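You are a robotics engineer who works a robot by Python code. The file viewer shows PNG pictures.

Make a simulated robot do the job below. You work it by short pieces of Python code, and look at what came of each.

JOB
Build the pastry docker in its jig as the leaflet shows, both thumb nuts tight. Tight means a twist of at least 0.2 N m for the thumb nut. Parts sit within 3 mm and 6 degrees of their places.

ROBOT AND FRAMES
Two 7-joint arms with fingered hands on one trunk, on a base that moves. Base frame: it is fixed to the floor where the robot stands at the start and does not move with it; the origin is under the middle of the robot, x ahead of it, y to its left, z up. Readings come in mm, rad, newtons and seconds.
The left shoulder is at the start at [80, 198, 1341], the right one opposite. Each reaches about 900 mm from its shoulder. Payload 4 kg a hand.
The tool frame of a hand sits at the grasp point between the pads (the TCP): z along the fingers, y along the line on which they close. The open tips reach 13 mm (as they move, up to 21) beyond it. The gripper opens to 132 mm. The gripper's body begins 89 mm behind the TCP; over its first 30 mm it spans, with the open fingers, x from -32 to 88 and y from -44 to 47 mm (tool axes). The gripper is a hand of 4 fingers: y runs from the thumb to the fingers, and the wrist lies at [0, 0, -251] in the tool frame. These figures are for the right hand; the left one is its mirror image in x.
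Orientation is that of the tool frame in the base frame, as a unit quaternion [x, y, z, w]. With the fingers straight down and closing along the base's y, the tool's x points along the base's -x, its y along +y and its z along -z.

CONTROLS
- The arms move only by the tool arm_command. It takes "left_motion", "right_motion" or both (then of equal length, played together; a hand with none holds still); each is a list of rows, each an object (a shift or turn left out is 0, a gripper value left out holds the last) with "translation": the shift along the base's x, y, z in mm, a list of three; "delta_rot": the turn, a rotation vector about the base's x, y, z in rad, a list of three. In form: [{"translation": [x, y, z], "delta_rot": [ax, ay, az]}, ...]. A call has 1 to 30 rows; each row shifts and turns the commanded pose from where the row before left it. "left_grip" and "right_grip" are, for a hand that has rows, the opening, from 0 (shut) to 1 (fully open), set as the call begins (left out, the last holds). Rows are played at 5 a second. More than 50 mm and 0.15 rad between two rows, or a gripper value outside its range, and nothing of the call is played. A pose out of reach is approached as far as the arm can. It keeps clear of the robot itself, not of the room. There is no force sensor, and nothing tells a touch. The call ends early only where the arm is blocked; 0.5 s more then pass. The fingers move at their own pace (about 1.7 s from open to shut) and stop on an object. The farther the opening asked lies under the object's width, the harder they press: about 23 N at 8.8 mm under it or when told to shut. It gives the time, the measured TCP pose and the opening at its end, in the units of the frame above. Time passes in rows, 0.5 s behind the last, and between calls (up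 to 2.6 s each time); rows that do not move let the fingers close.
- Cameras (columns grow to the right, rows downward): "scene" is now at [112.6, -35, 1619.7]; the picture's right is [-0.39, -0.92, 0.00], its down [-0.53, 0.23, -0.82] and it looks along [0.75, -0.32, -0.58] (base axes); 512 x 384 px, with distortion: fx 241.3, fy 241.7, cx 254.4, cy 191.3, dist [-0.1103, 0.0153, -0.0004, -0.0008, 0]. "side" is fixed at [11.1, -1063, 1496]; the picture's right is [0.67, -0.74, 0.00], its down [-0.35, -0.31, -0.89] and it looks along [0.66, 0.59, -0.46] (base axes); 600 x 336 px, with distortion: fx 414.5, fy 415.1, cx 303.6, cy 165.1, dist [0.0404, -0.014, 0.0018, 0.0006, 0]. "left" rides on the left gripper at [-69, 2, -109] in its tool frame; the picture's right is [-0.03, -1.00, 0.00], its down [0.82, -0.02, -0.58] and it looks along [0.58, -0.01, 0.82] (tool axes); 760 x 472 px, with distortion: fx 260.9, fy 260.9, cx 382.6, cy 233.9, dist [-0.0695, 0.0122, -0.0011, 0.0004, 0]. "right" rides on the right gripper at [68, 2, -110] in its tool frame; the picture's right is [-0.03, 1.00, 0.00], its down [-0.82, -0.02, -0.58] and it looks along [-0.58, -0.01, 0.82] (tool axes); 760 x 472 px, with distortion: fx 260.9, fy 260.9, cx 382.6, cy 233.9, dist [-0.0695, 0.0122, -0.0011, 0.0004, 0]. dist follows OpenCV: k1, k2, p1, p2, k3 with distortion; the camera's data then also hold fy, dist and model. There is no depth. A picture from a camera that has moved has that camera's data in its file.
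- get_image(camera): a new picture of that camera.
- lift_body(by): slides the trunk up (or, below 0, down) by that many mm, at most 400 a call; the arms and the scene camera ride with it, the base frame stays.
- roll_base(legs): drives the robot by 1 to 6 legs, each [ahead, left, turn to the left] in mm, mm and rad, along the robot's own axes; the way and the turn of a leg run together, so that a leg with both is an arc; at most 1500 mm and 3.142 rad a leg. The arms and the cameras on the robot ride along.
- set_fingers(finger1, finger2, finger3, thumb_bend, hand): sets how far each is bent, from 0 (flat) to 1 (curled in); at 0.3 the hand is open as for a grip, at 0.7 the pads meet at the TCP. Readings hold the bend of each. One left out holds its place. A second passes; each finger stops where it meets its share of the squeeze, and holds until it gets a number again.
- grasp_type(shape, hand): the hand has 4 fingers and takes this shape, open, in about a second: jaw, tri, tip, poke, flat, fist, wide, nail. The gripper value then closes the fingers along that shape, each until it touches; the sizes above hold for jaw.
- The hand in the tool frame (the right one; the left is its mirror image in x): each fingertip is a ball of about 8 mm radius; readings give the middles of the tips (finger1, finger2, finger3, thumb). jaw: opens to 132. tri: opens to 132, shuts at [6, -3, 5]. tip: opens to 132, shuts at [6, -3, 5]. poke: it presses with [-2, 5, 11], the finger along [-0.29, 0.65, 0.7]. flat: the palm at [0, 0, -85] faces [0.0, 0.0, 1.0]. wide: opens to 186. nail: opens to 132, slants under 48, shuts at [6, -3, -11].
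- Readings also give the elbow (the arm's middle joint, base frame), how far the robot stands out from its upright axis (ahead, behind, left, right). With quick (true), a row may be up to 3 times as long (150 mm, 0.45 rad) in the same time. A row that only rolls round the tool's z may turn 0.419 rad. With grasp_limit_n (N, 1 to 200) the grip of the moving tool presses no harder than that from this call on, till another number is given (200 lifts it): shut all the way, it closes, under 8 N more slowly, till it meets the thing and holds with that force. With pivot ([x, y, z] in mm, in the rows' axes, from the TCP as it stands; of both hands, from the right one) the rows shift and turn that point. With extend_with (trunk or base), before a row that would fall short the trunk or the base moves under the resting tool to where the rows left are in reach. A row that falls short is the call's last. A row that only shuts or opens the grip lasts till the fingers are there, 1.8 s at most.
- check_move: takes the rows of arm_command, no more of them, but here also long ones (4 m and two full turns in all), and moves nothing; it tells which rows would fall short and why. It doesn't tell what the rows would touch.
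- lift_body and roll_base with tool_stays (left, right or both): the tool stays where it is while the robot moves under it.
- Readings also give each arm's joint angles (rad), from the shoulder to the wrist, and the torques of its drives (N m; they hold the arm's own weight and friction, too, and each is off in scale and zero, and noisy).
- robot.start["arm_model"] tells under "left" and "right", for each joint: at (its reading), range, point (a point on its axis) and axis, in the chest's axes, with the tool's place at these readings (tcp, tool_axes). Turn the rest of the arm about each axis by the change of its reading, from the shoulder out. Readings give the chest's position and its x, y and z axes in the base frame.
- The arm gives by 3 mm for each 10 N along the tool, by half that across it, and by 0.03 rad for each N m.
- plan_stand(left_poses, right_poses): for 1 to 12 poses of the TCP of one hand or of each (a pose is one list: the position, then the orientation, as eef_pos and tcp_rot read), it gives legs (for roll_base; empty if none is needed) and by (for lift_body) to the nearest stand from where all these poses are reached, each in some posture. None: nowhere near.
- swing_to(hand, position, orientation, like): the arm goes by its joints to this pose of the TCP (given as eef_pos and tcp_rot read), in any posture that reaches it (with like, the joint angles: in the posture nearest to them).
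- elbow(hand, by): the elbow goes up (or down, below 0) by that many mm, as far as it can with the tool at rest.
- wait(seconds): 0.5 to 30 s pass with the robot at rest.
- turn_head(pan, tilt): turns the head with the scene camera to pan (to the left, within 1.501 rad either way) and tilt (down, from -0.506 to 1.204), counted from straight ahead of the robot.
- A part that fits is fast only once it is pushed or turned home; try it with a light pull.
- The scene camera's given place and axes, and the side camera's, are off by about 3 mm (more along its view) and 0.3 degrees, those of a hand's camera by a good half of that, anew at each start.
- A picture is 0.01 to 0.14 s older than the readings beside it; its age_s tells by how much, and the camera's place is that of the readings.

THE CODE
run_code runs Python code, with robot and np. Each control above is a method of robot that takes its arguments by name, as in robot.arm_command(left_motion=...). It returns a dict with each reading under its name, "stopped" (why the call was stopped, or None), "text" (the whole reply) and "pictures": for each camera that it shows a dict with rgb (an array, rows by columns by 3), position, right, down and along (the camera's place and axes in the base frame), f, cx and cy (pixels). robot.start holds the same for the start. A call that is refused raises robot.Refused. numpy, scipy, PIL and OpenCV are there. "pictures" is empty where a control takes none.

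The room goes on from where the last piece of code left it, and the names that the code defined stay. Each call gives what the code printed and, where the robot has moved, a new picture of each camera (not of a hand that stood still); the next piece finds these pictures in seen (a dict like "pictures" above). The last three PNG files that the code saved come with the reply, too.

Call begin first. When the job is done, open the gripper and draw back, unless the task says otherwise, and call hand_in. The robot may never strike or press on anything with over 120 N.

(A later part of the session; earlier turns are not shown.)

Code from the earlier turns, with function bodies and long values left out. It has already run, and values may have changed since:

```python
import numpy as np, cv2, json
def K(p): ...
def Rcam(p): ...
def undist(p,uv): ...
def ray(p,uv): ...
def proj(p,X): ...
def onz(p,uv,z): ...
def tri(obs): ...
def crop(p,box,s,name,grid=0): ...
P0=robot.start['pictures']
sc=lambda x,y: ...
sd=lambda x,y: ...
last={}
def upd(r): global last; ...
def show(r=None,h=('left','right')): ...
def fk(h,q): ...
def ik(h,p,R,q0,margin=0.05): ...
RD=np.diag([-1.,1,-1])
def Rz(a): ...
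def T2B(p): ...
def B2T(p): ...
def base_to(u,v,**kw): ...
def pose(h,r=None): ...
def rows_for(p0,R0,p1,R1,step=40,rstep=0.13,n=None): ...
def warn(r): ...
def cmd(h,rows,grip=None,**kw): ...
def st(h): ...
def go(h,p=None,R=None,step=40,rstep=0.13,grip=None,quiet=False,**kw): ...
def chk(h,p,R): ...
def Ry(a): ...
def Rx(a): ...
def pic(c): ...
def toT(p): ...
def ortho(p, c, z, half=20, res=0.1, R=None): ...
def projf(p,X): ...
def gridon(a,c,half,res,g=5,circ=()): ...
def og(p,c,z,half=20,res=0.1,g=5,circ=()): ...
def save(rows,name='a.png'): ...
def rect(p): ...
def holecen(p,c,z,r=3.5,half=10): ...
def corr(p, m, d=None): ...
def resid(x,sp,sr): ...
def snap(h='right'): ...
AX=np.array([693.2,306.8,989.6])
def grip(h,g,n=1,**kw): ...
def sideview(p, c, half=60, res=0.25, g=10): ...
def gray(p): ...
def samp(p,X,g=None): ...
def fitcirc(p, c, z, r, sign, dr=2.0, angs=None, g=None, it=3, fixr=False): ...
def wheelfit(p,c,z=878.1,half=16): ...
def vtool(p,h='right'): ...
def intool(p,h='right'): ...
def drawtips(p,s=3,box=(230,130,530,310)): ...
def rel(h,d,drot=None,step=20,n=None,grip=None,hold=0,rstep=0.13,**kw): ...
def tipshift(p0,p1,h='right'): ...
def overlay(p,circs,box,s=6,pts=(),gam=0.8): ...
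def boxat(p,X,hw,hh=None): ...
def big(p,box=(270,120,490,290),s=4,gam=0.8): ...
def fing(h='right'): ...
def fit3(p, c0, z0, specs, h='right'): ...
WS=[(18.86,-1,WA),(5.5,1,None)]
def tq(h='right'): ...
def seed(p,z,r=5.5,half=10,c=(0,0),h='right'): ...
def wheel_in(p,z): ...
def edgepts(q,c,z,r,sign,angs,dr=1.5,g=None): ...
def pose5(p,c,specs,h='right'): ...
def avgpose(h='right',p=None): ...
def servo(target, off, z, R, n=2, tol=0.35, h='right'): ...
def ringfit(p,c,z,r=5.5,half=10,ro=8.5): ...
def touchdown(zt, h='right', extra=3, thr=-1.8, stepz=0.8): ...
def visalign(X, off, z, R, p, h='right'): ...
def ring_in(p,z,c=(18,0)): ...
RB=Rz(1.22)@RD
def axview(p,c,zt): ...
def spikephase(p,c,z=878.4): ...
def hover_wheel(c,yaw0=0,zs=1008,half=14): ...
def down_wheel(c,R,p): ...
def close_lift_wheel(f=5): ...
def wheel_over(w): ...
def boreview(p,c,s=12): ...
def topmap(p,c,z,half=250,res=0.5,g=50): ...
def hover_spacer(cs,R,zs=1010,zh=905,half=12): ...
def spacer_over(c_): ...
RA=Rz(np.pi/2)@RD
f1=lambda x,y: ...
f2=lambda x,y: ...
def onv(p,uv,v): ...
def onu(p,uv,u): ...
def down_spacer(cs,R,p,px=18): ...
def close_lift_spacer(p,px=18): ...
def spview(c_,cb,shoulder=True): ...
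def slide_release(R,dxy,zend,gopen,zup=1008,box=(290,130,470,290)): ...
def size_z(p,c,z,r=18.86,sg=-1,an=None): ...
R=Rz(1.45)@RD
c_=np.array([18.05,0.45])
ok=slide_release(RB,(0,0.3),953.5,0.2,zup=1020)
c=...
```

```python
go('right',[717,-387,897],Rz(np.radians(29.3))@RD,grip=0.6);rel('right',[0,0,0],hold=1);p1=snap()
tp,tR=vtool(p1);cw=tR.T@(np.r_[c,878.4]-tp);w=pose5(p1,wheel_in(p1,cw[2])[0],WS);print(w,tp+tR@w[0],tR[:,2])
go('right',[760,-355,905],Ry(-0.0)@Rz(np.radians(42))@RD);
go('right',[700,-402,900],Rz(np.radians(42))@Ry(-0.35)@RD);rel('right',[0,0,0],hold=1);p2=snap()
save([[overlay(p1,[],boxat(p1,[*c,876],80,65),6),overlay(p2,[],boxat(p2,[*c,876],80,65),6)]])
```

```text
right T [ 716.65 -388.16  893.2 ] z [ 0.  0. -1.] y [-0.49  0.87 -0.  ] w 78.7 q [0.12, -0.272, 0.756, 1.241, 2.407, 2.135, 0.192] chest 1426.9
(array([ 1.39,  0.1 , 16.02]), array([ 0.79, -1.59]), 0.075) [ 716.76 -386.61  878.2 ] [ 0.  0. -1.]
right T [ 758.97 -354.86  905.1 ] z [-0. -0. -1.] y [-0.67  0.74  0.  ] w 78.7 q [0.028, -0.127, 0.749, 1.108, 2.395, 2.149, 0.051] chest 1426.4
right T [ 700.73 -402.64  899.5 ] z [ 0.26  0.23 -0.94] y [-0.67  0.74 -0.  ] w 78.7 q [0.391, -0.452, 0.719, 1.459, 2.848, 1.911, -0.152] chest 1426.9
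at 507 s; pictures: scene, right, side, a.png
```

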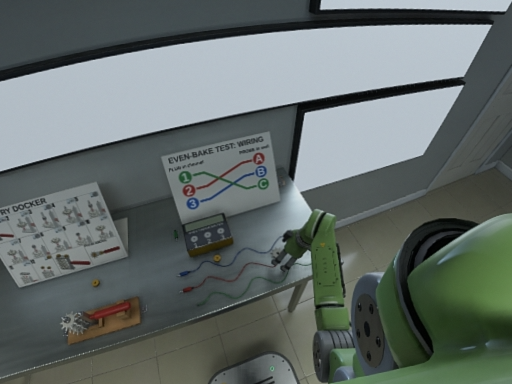

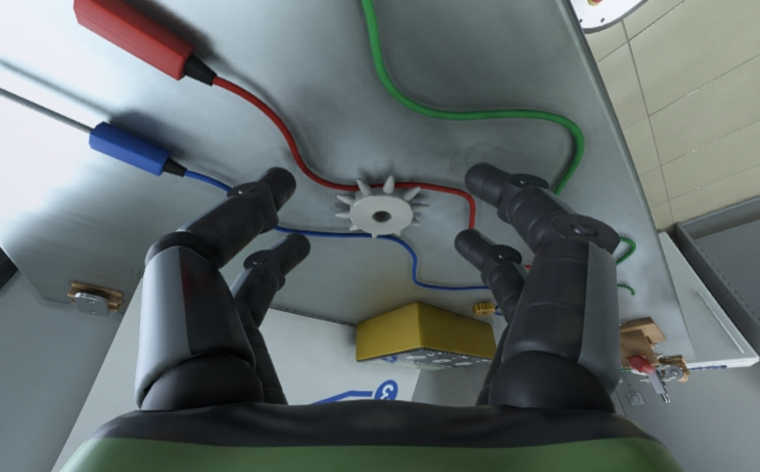

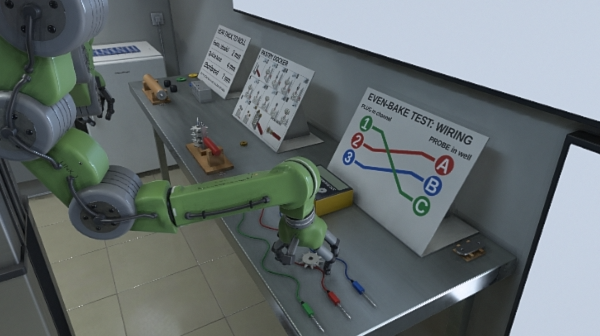

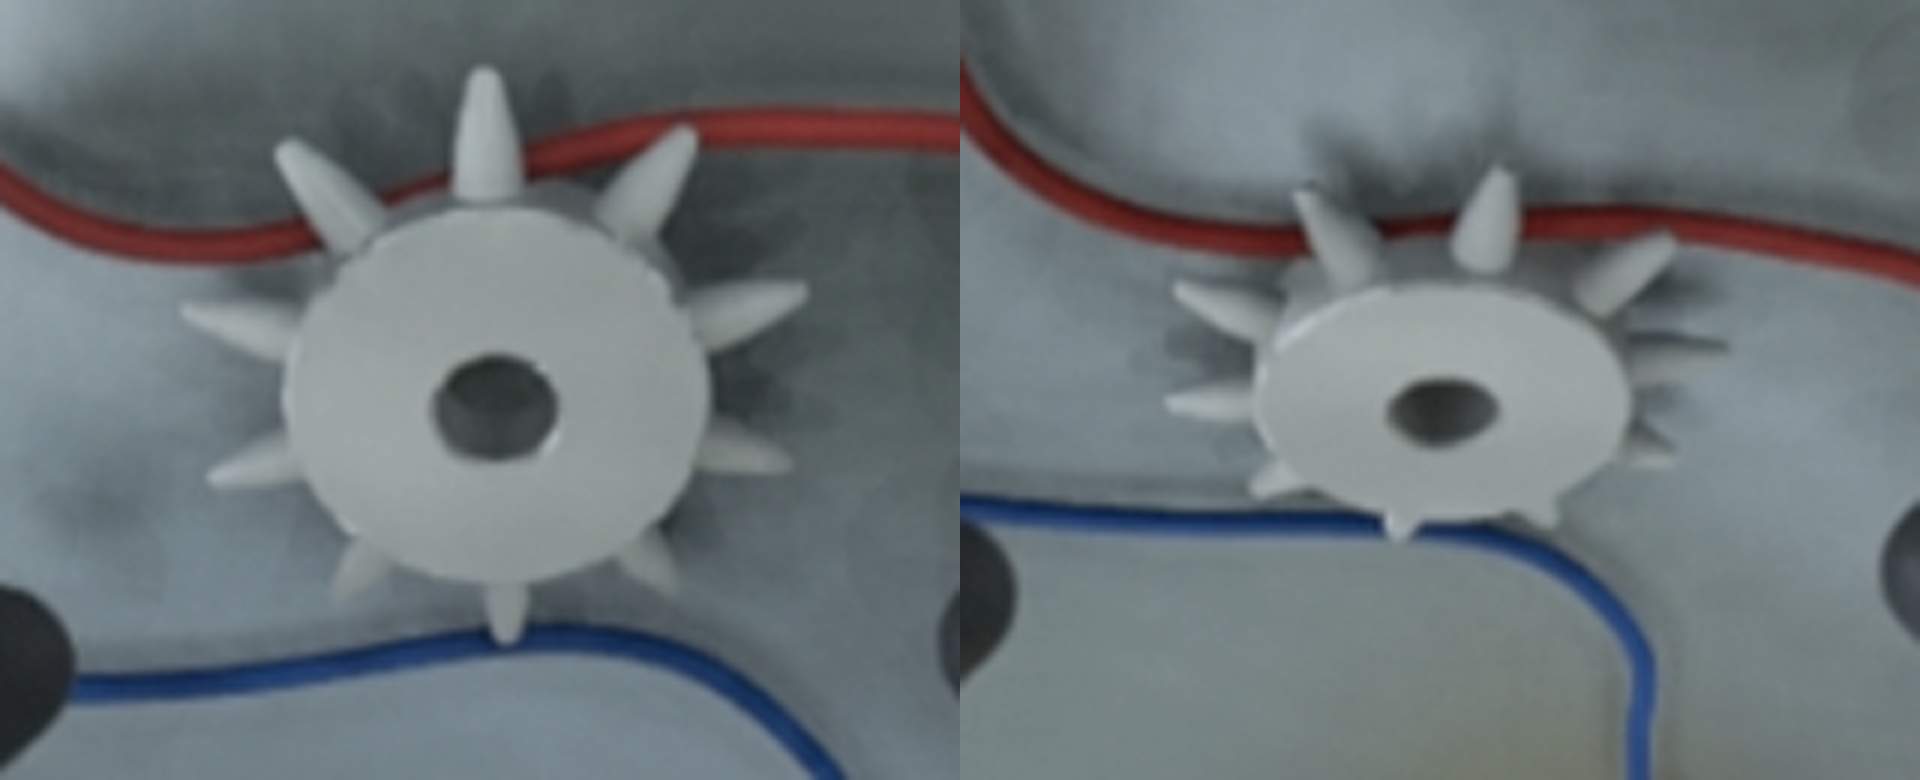

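```python
R=Rz(np.radians(65.3))@RD
go('right',[717,-387,915],R,grip=0.33,quiet=True);rel('right',[0,0,0],hold=3)
p=snap();c,ph=wheelfit(p,c,878.4,10)
visalign(c,(0,0,0),888,R,p);p=snap();c,ph=wheelfit(p,c,878.4,8);fing()
visalign(c,(0,0,0),876,R,p);p=snap();w=wheel_in(p,-2.5)[0];print('in tool',w);p0=p
rel('right',R@np.r_[w[:2],0],hold=1)
touchdown(872,extra=7);rel('right',[0,0,0.5]);p=snap();print('in tool',wheel_in(p,-10.6)[0])
save([[big(p0),big(p)]])
```

```text
hole [ 716.63 -387.32] 5.37 0.07 rim [ 716.7  -387.31] 19.0 0.08 spike at -6.7 score 0.97
hole [ 717.09 -387.42] 5.44 0.06 rim [ 717.17 -387.42] 18.97 0.05 spike at -6.7 score 0.96
w 42.7 tips [ 18.3  29.   -9.6 -18.6  30.2 -11.3 -18.1 -29.7 -11.1  17.4 -29.8 -11.2] bend [0.61, 0.61, 0.61, 0.43]
in tool [ 0.61  0.54 -2.84]
touch after 9 steps, torque -2.67 z 866.9
in tool [ -0.47   0.4  -11.09]
at 519 s; pictures: scene, right, side, a.png
```

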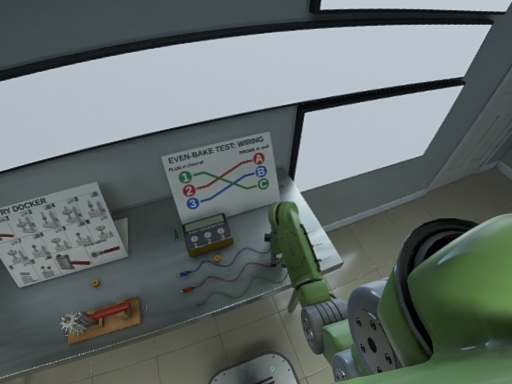

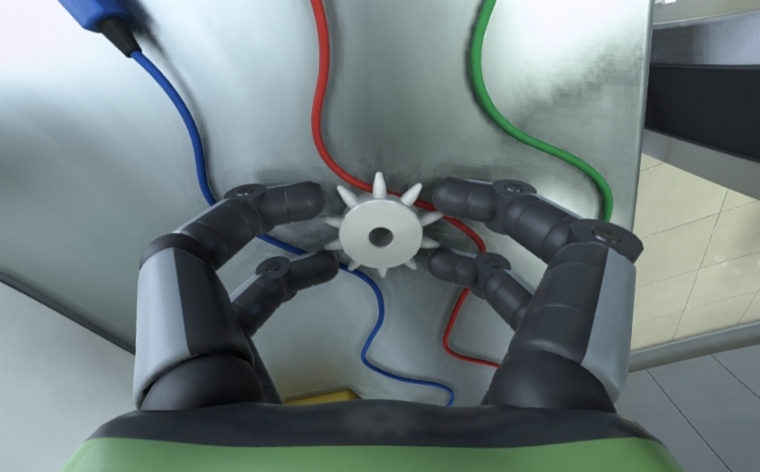

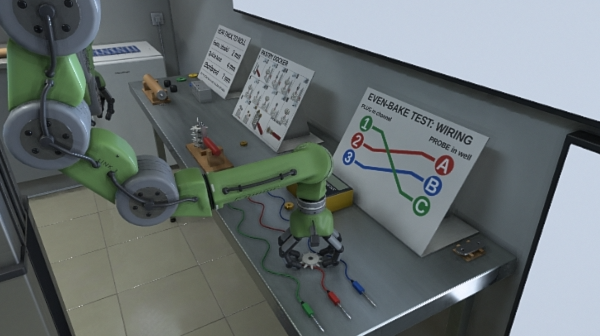

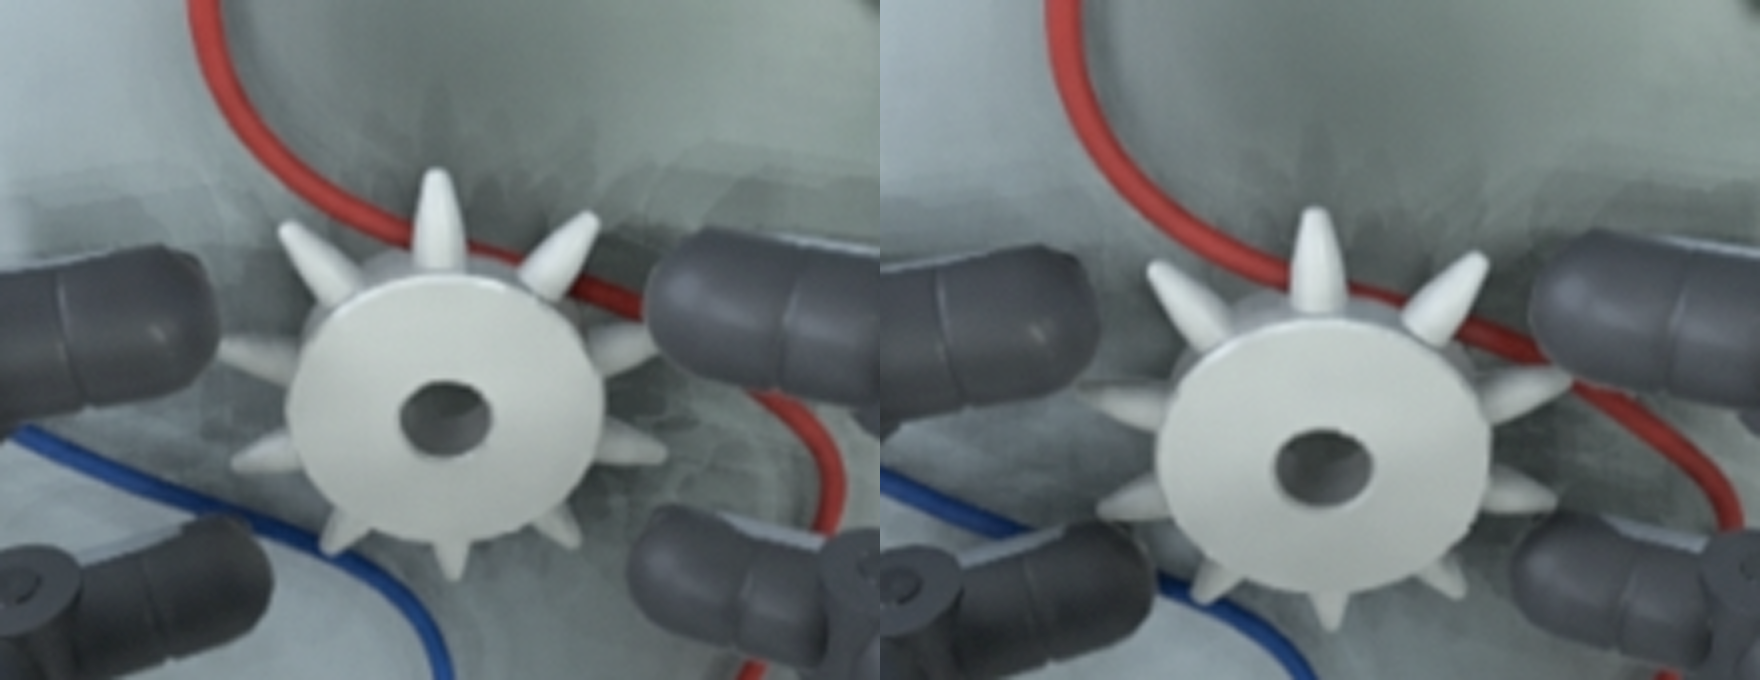

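```python
w,pa,pc=close_lift_wheel()
save([[big(pa),big(pc)]])
```

```text
w 28.4 tips [ 17.4  21.3 -11.2 -18.1  22.  -10.5 -17.7 -20.4 -10.6  17.5 -22.9 -11.3] bend [0.67, 0.67, 0.67, 0.5]
[ -0.54   0.06 -11.88]
w 27.0 tips [ 17.9  20.7 -11.3 -18.2  20.6 -10.9 -17.7 -20.3 -10.7  17.5 -22.9 -11.3] bend [0.68, 0.68, 0.68, 0.5]
(array([-1.49, -0.16, -8.1 ]), array([-1.58, -0.83]), 0.045)
(array([-1.44, -0.16, -8.17]), array([-1.56, -0.6 ]), 0.048)
at 525 s; pictures: scene, right, side, a.png
```

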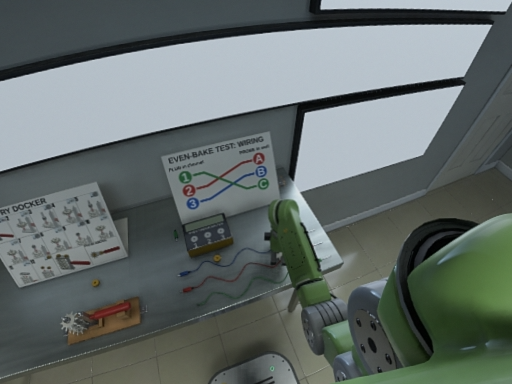

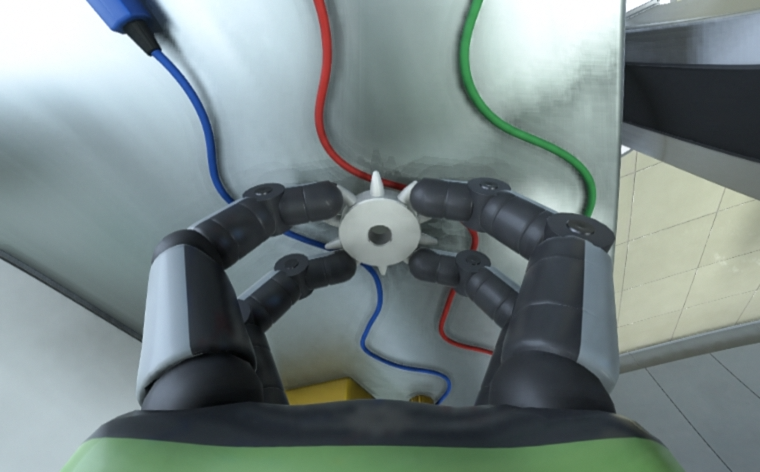

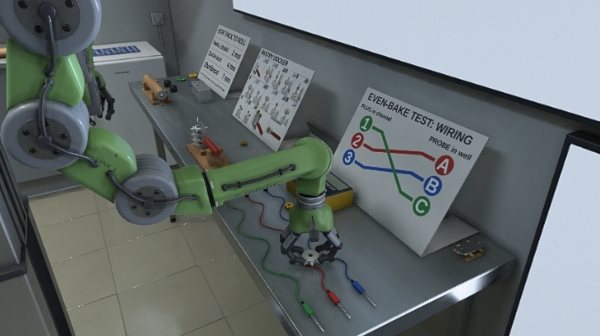

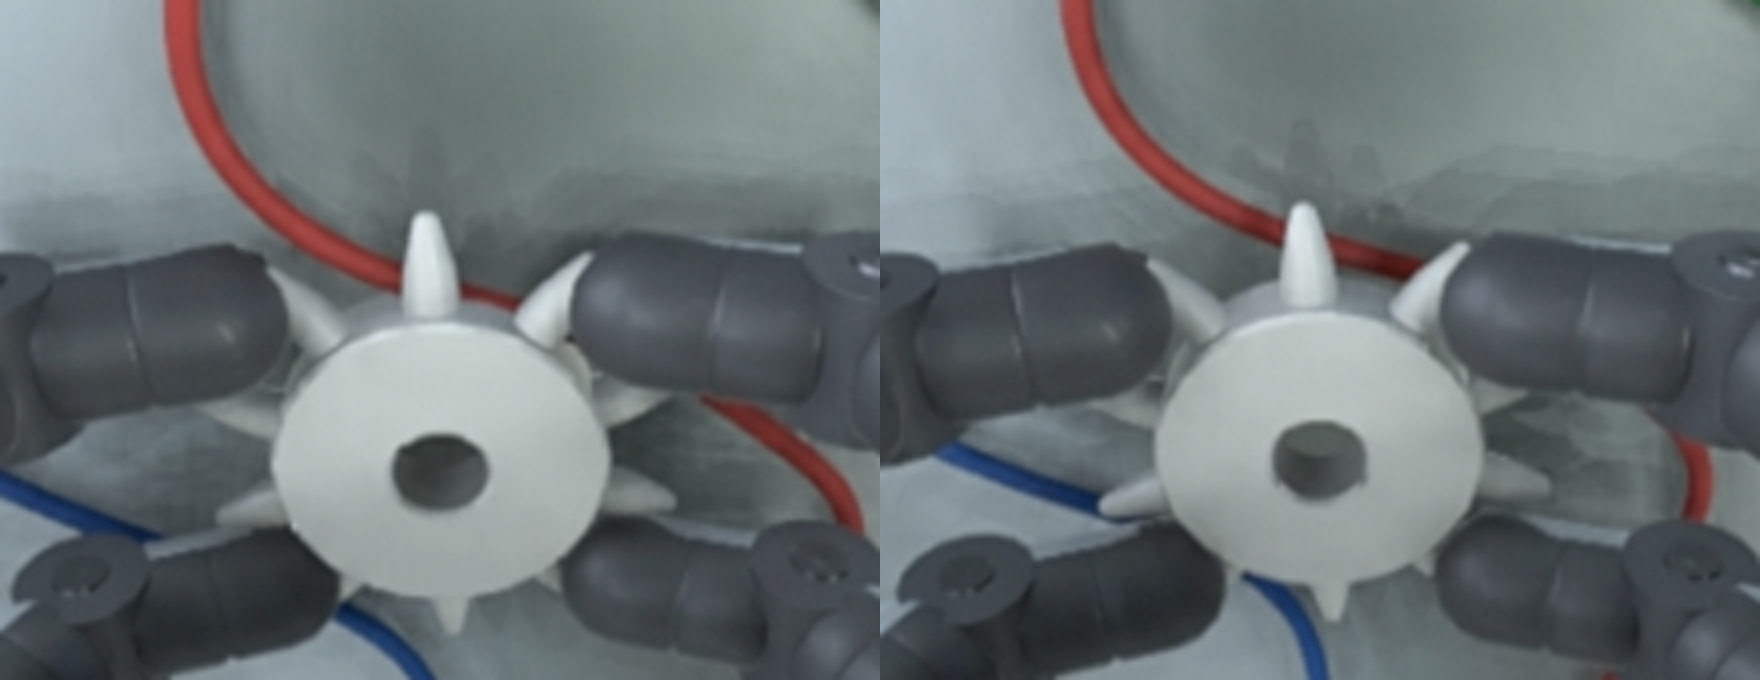

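```python
go('right',[705,-387,897],None,step=6)
p=snap();w=pose5(p,wheel_in(p,w[0][2])[0],WS);print(w)
base_to(270,240);st('right')
p=snap();w=pose5(p,wheel_in(p,w[0][2])[0],WS);print(w)
save([[big(p)]])
```

```text
right T [ 705.14 -387.66  898.2 ] z [ 0. -0. -1.] y [-0.91  0.42 -0.  ] w 27.0 q [0.126, -0.342, 0.822, 1.25, 2.4, 2.145, -0.445] chest 1426.6
(array([-1.71, -0.18, -7.8 ]), array([-1.9 , -0.79]), 0.054)
base T [269.21 248.85   0.  ] -0.324 None
right T [703.09  -7.33 896.9 ] z [-0.  0. -1.] y [-0.91  0.42  0.  ] w 27.0 q [0.126, -0.342, 0.824, 1.248, 2.398, 2.147, -0.447] chest 1427.1
(array([-1.78, -0.12, -7.66]), array([-1.81, -0.51]), 0.049)
at 529 s; pictures: scene, right, left, side, a.png
```

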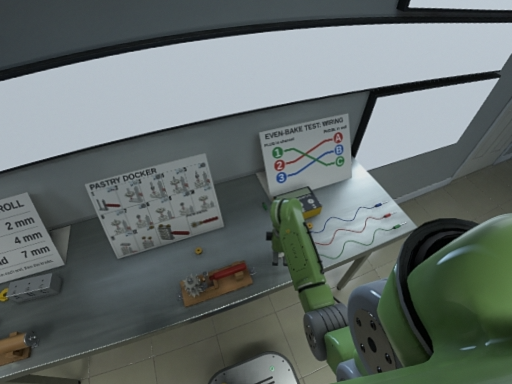

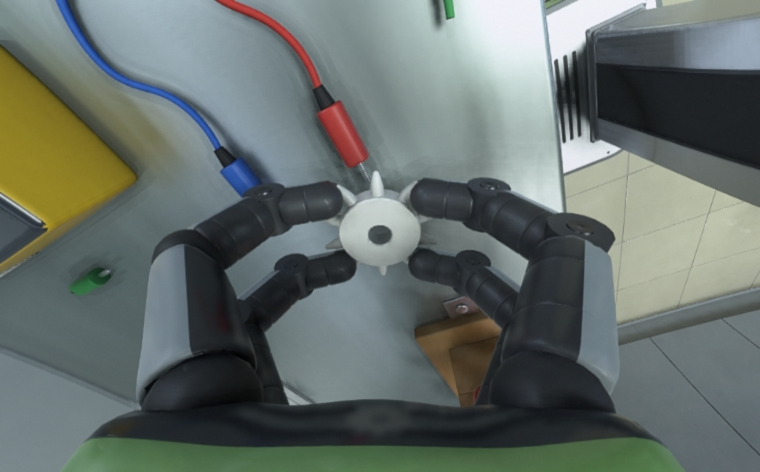

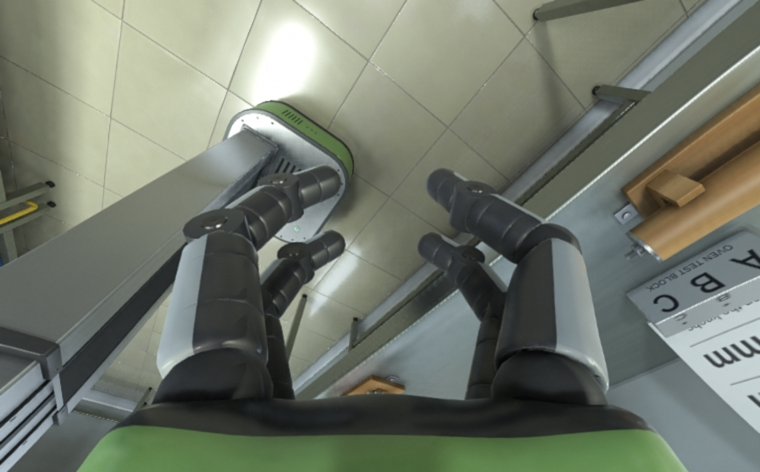

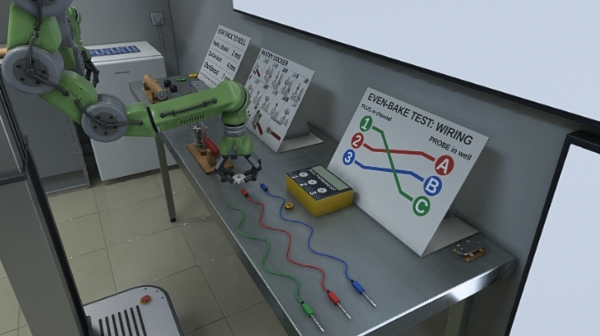

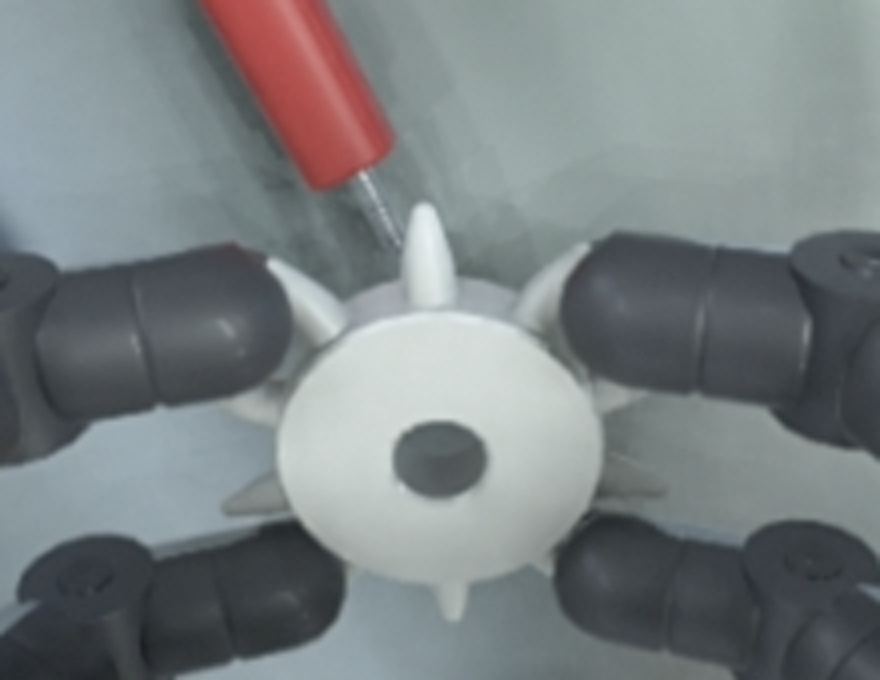

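```python
w=wheel_over(w)
```

```text
(array([-1.89, -0.12, -7.48]), array([-1.86, -0.4 ]), 0.059)
(array([-1.95, -0.51, -7.37]), array([-2.1 ,  0.16]), 0.052)
servo err [ 0.13 -1.46] z 996.9
(array([-1.93, -0.45, -7.37]), array([-2.18, -0.49]), 0.053)
right T [692.1  304.66 982.2 ] z [-0.   -0.01 -1.  ] y [-1.    0.01  0.  ] w 26.9 q [-0.656, -0.07, 0.866, 1.112, 2.183, 2.464, -0.311] chest 1428.1
px per mm 25.7 (tool +y = right, +x = up)
at 540 s; pictures: scene, right, left, side, a.png
```

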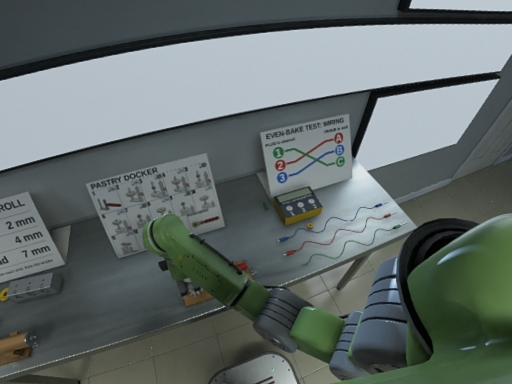

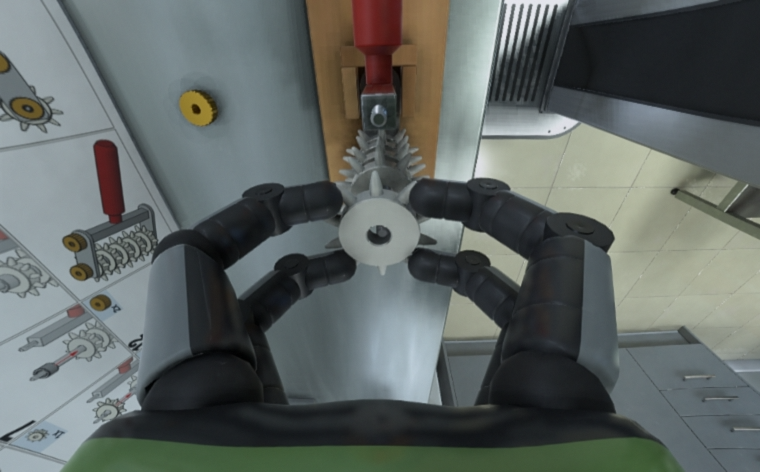

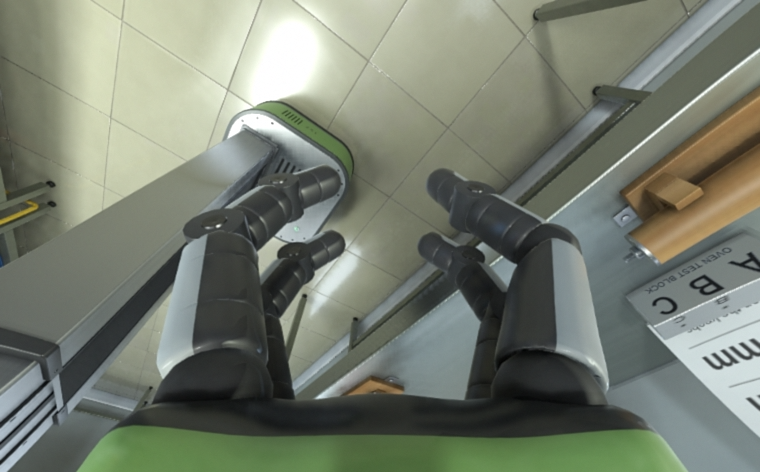

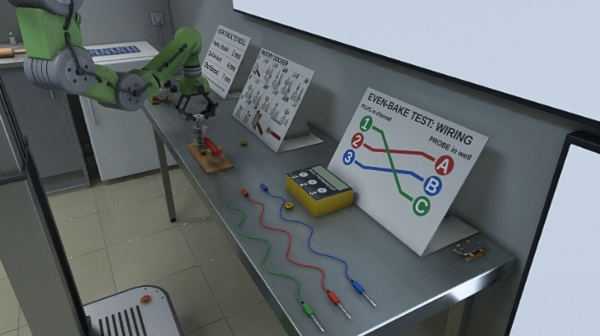

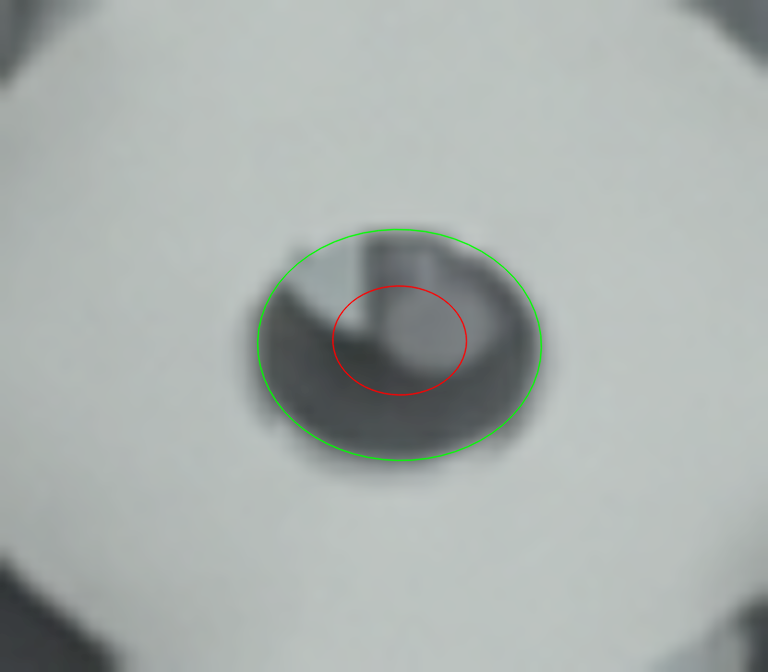

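```python
ok=slide_release(RA,(0.5,1.4),965.3,0.36,zup=1010)
p=snap();print(size_z(p,AX,972))
```

```text
965.3 [691.55 303.43 966.4 ] [-0.75 -0.94 -0.21] 27.2
right T [ 691.96  303.46 1010.  ] z [-0.   -0.01 -1.  ] y [-1.    0.01  0.  ] w 47.7 q [-0.66, -0.099, 0.97, 1.086, 2.101, 2.569, -0.389] chest 1428.1
(array([691.37, 304.89, 974.32]), 0.09)
at 545 s; pictures: scene, right, side, a.png
```

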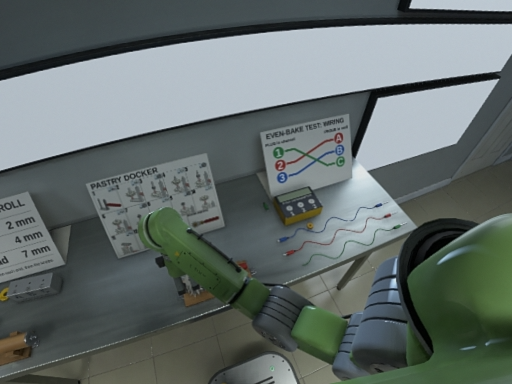

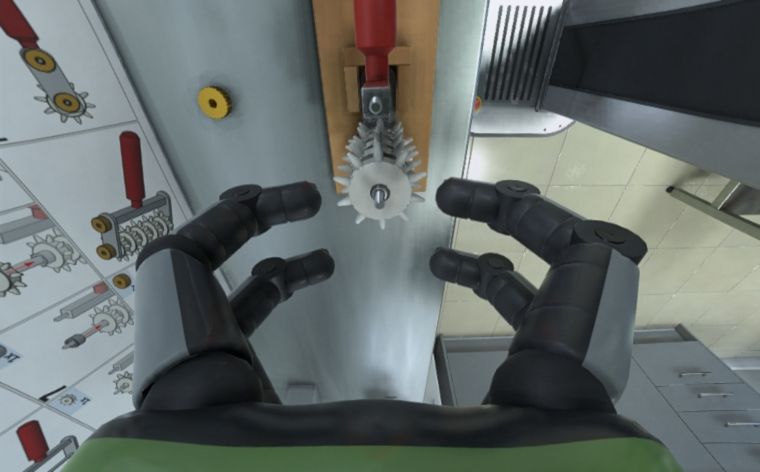

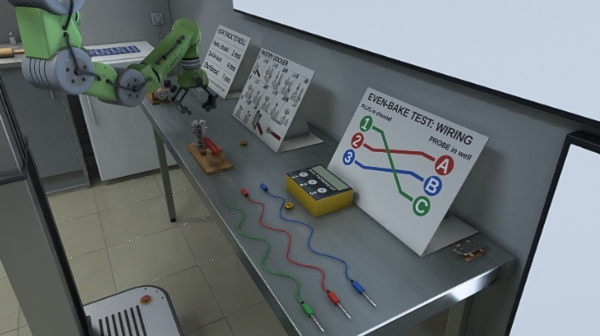

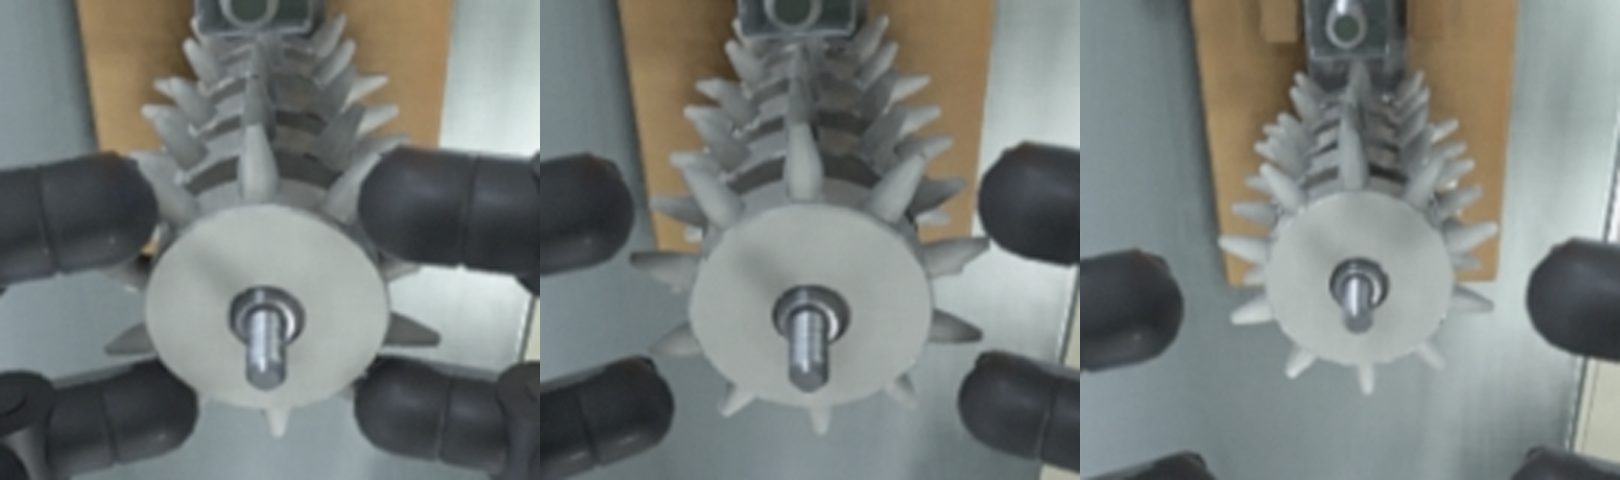

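```python
pr=toT(P0['right']);print('leg foot',onz(pr,(262,110),0),'rear foot',onz(pr,(256,195),0))
pl_=toT(P0['left']);print('base corners',[onz(pl_,uv,250) for uv in [(346,170),(476,170),(410,124),(372,240)]])
go('right',[720,120,1030],RD,step=30,quiet=True)
base_to(300,-230)
go('right',[880,-560,990],Ry(-0.15)@RD,grip=1.0);rel('right',[0,0,0],hold=2);S1=snap()
print(last['stands out'])
```

```text
leg foot [ 685.64 -530.12    0.  ] rear foot [1077.24 -543.56    0.  ]
base corners [array([ 35.17, 238.43, 250.  ]), array([ 183.89, -180.63,  250.  ]), array([245.92,  90.6 , 250.  ]), array([-218.31,   62.77,  250.  ])]
base T [ 295.94 -236.68    0.  ] -0.325 None
right T [ 882.62 -559.37  987.  ] z [ 0.15 -0.   -0.99] y [-0.  1. -0.] w 131.0 q [0.239, 0.183, 0.682, 0.991, 2.452, 2.117, 0.595] chest 1433.2
[619.0, 275.0, 589.0, 394.0]
at 555 s; pictures: scene, right, left, side
```

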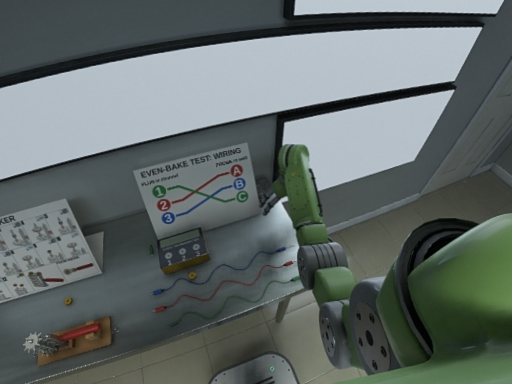

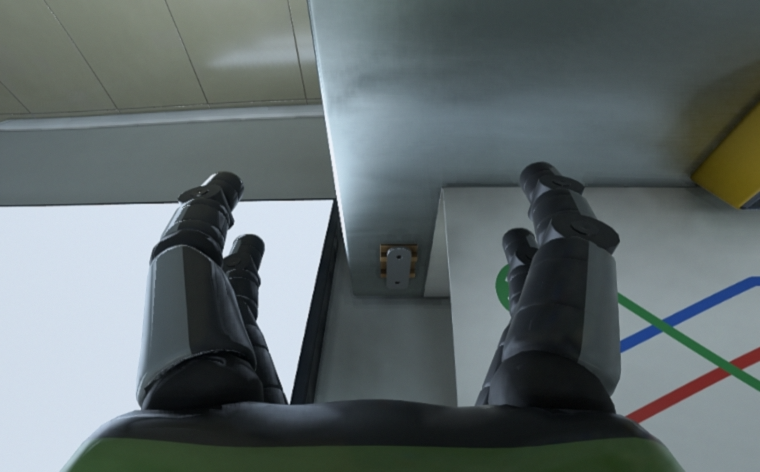

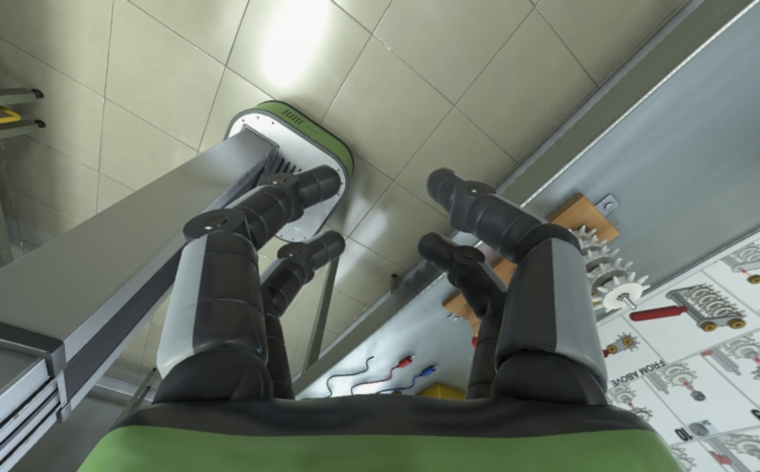

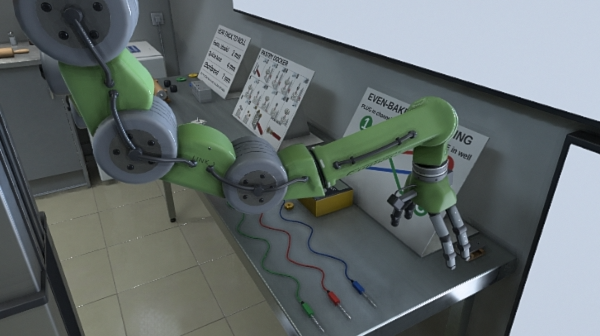

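```python
go('right',[870,-560,1050],RD,grip=0.3,quiet=True)
base_to(362,-340);st('right')
upd(robot.lift_body(by=-110));st('right')
go('right',[980,-620,940],Rz(1.0)@RD);rel('right',[0,0,0],hold=1);S1=snap()
go('right',[1020,-590,935],Rz(np.pi/2)@RD,step=15);rel('right',[0,0,0],hold=1);S2=snap()
save([[S1['rgb'],S2['rgb']]])
save([[og(S1,(1040,-550),886,90,0.2,10),og(S2,(1040,-550),886,90,0.2,10)]],'b.png')
```

```text
base T [ 364.13 -343.2     0.  ] -0.329 None
right T [ 937.25 -664.9  1050.1 ] z [-0.    0.01 -1.  ] y [-0.01  1.    0.01] w 39.0 q [0.23, 0.257, 0.862, 0.824, 2.138, 2.527, 0.319] chest 1429.5
right T [ 934.62 -661.96  943.  ] z [ 0.  0. -1.] y [0. 1. 0.] w 39.0 q [0.23, 0.265, 0.834, 0.845, 2.138, 2.529, 0.318] chest 1323.1
right T [ 980.   -620.22  938.4 ] z [-0. -0. -1.] y [-0.84  0.54  0.  ] w 39.0 q [0.133, 0.435, 0.78, 0.621, 2.281, 2.328, -0.435] chest 1322.5
right T [1018.98 -589.26  935.3 ] z [ 0. -0. -1.] y [-1.  0. -0.] w 39.0 q [0.07, 0.641, 0.628, 0.469, 2.391, 2.155, -0.831] chest 1322.5
at 565 s; pictures: scene, right, left, side, a.png, b.png
```

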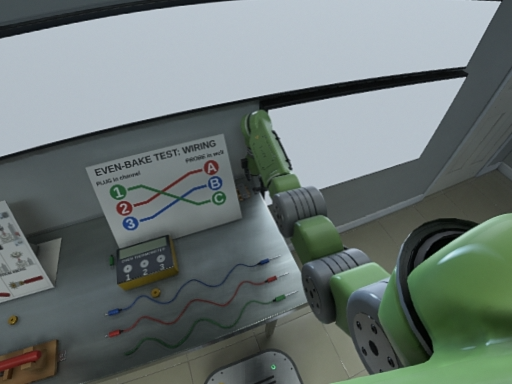

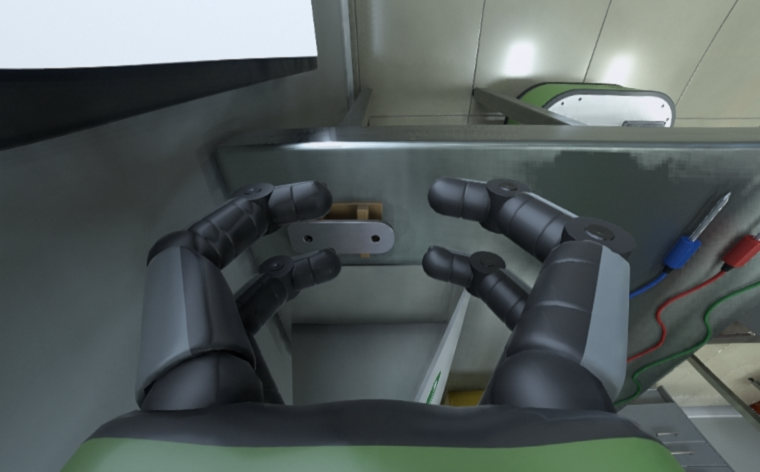

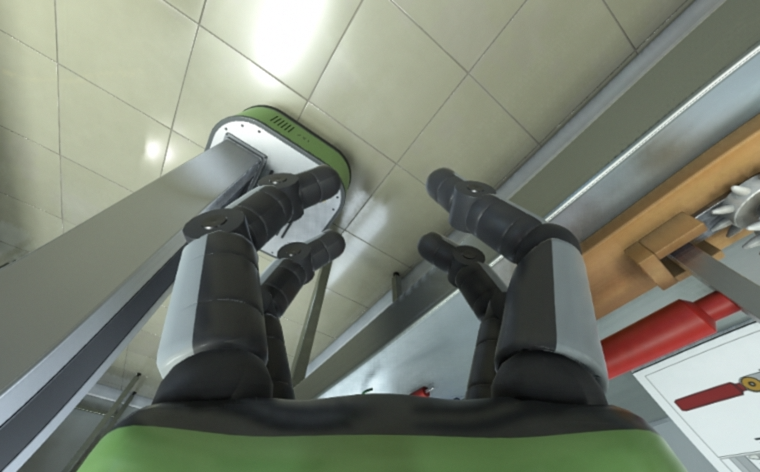

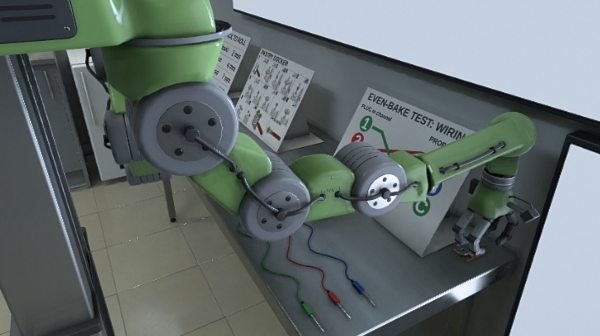

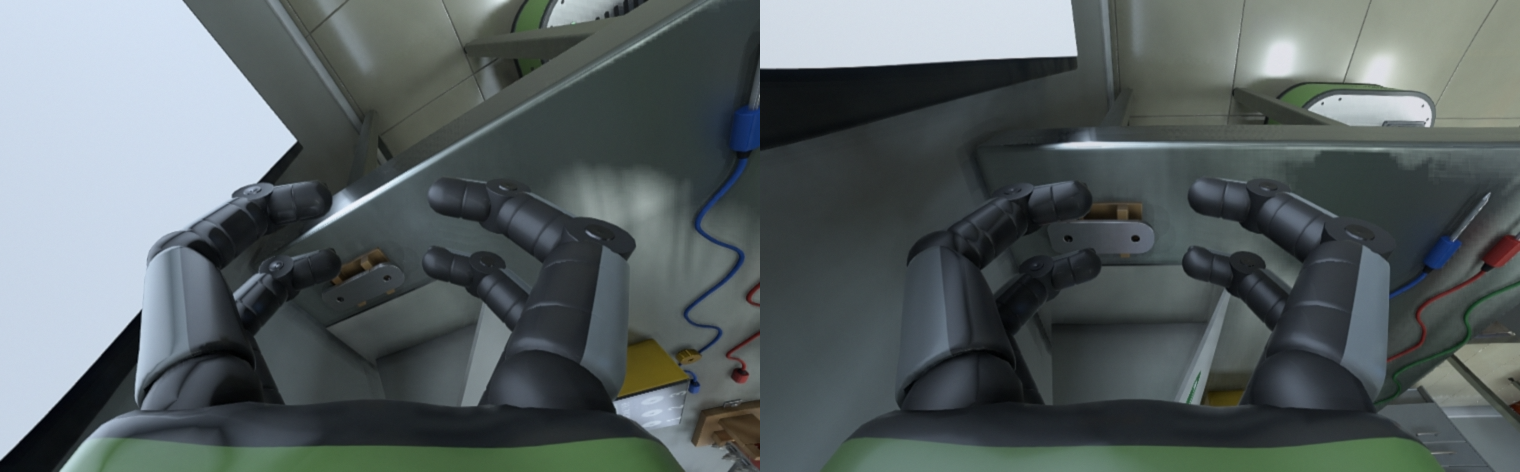

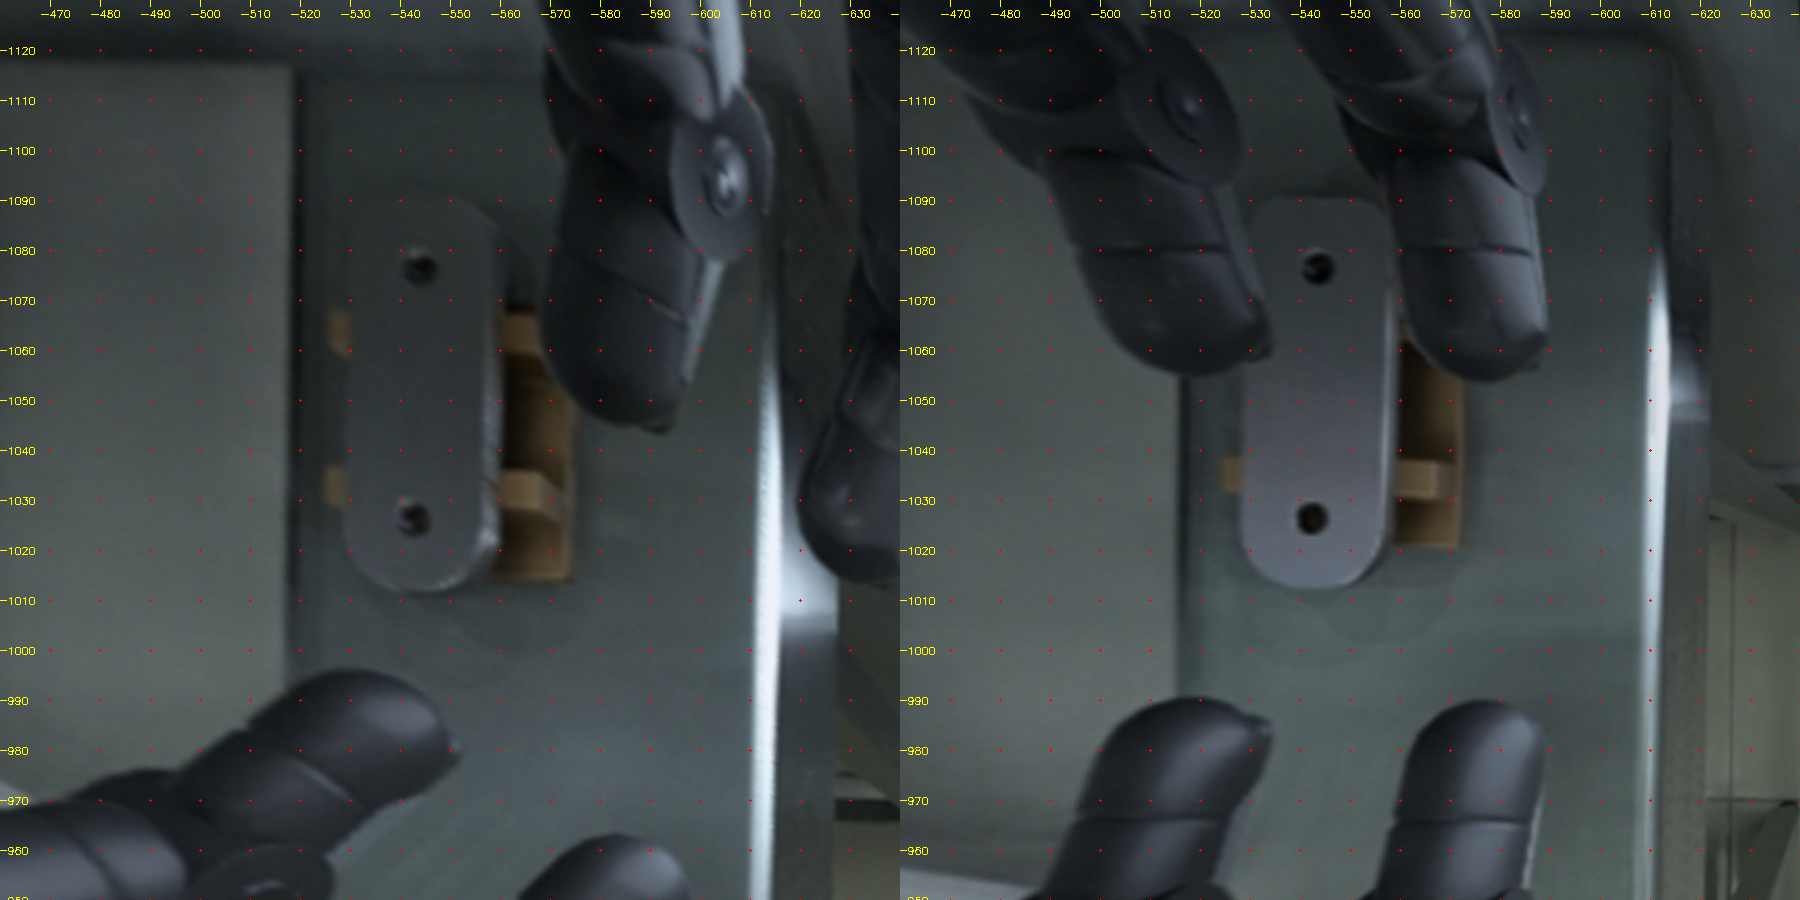

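```python
print('panel corner front',tri([(S1,(298,143)),(S2,(317,57))]),'rear',tri([(S1,(302,148)),(S2,(317,70))]))
print('panel edge far',onv(S2,(0,68),-615),onv(S2,(0,148),-615))
print('table corner',onz(S2,(222,148),870.6))
print('sign foot corner',tri([(S1,(326,327)),(S2,(292,266))]))
go('right',[1045,-610,925],Rz(np.pi/2)@RD,grip=0.0,step=15);rel('right',[0,0,0],hold=3);S3=snap()
go('right',[1045,-575,925],Rz(np.pi/2)@RD,step=15);rel('right',[0,0,0],hold=1);S4=snap()
save([[overlay(S3,[],boxat(S3,[1051,-543,880],80,55),6,gam=0.6),overlay(S4,[],boxat(S4,[1051,-543,880],80,55),6,gam=0.6)]])
```

```text
panel corner front (array([1094.59, -655.97,  681.87]), [0.36, 0.36]) rear (array([1100.41, -644.33,  667.53]), [1.94, 1.94])
panel edge far [-515.64 -615.   2179.57] [1309.07 -615.    859.76]
table corner [1126.18 -608.65  870.6 ]
sign foot corner (array([1075.43, -552.95,  923.47]), [2.11, 2.11])
right T [1044.99 -609.66  925.  ] z [-0. -0. -1.] y [-1. -0.  0.] w 16.2 q [0.101, 0.885, 0.361, 0.377, 2.485, 1.988, -0.775] chest 1322.5
right T [1045.9  -575.01  925.4 ] z [-0. -0. -1.] y [-1. -0.  0.] w 0.3 q [0.044, 0.852, 0.389, 0.403, 2.473, 2.011, -0.731] chest 1322.5
at 569 s; pictures: scene, right, side, a.png
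```

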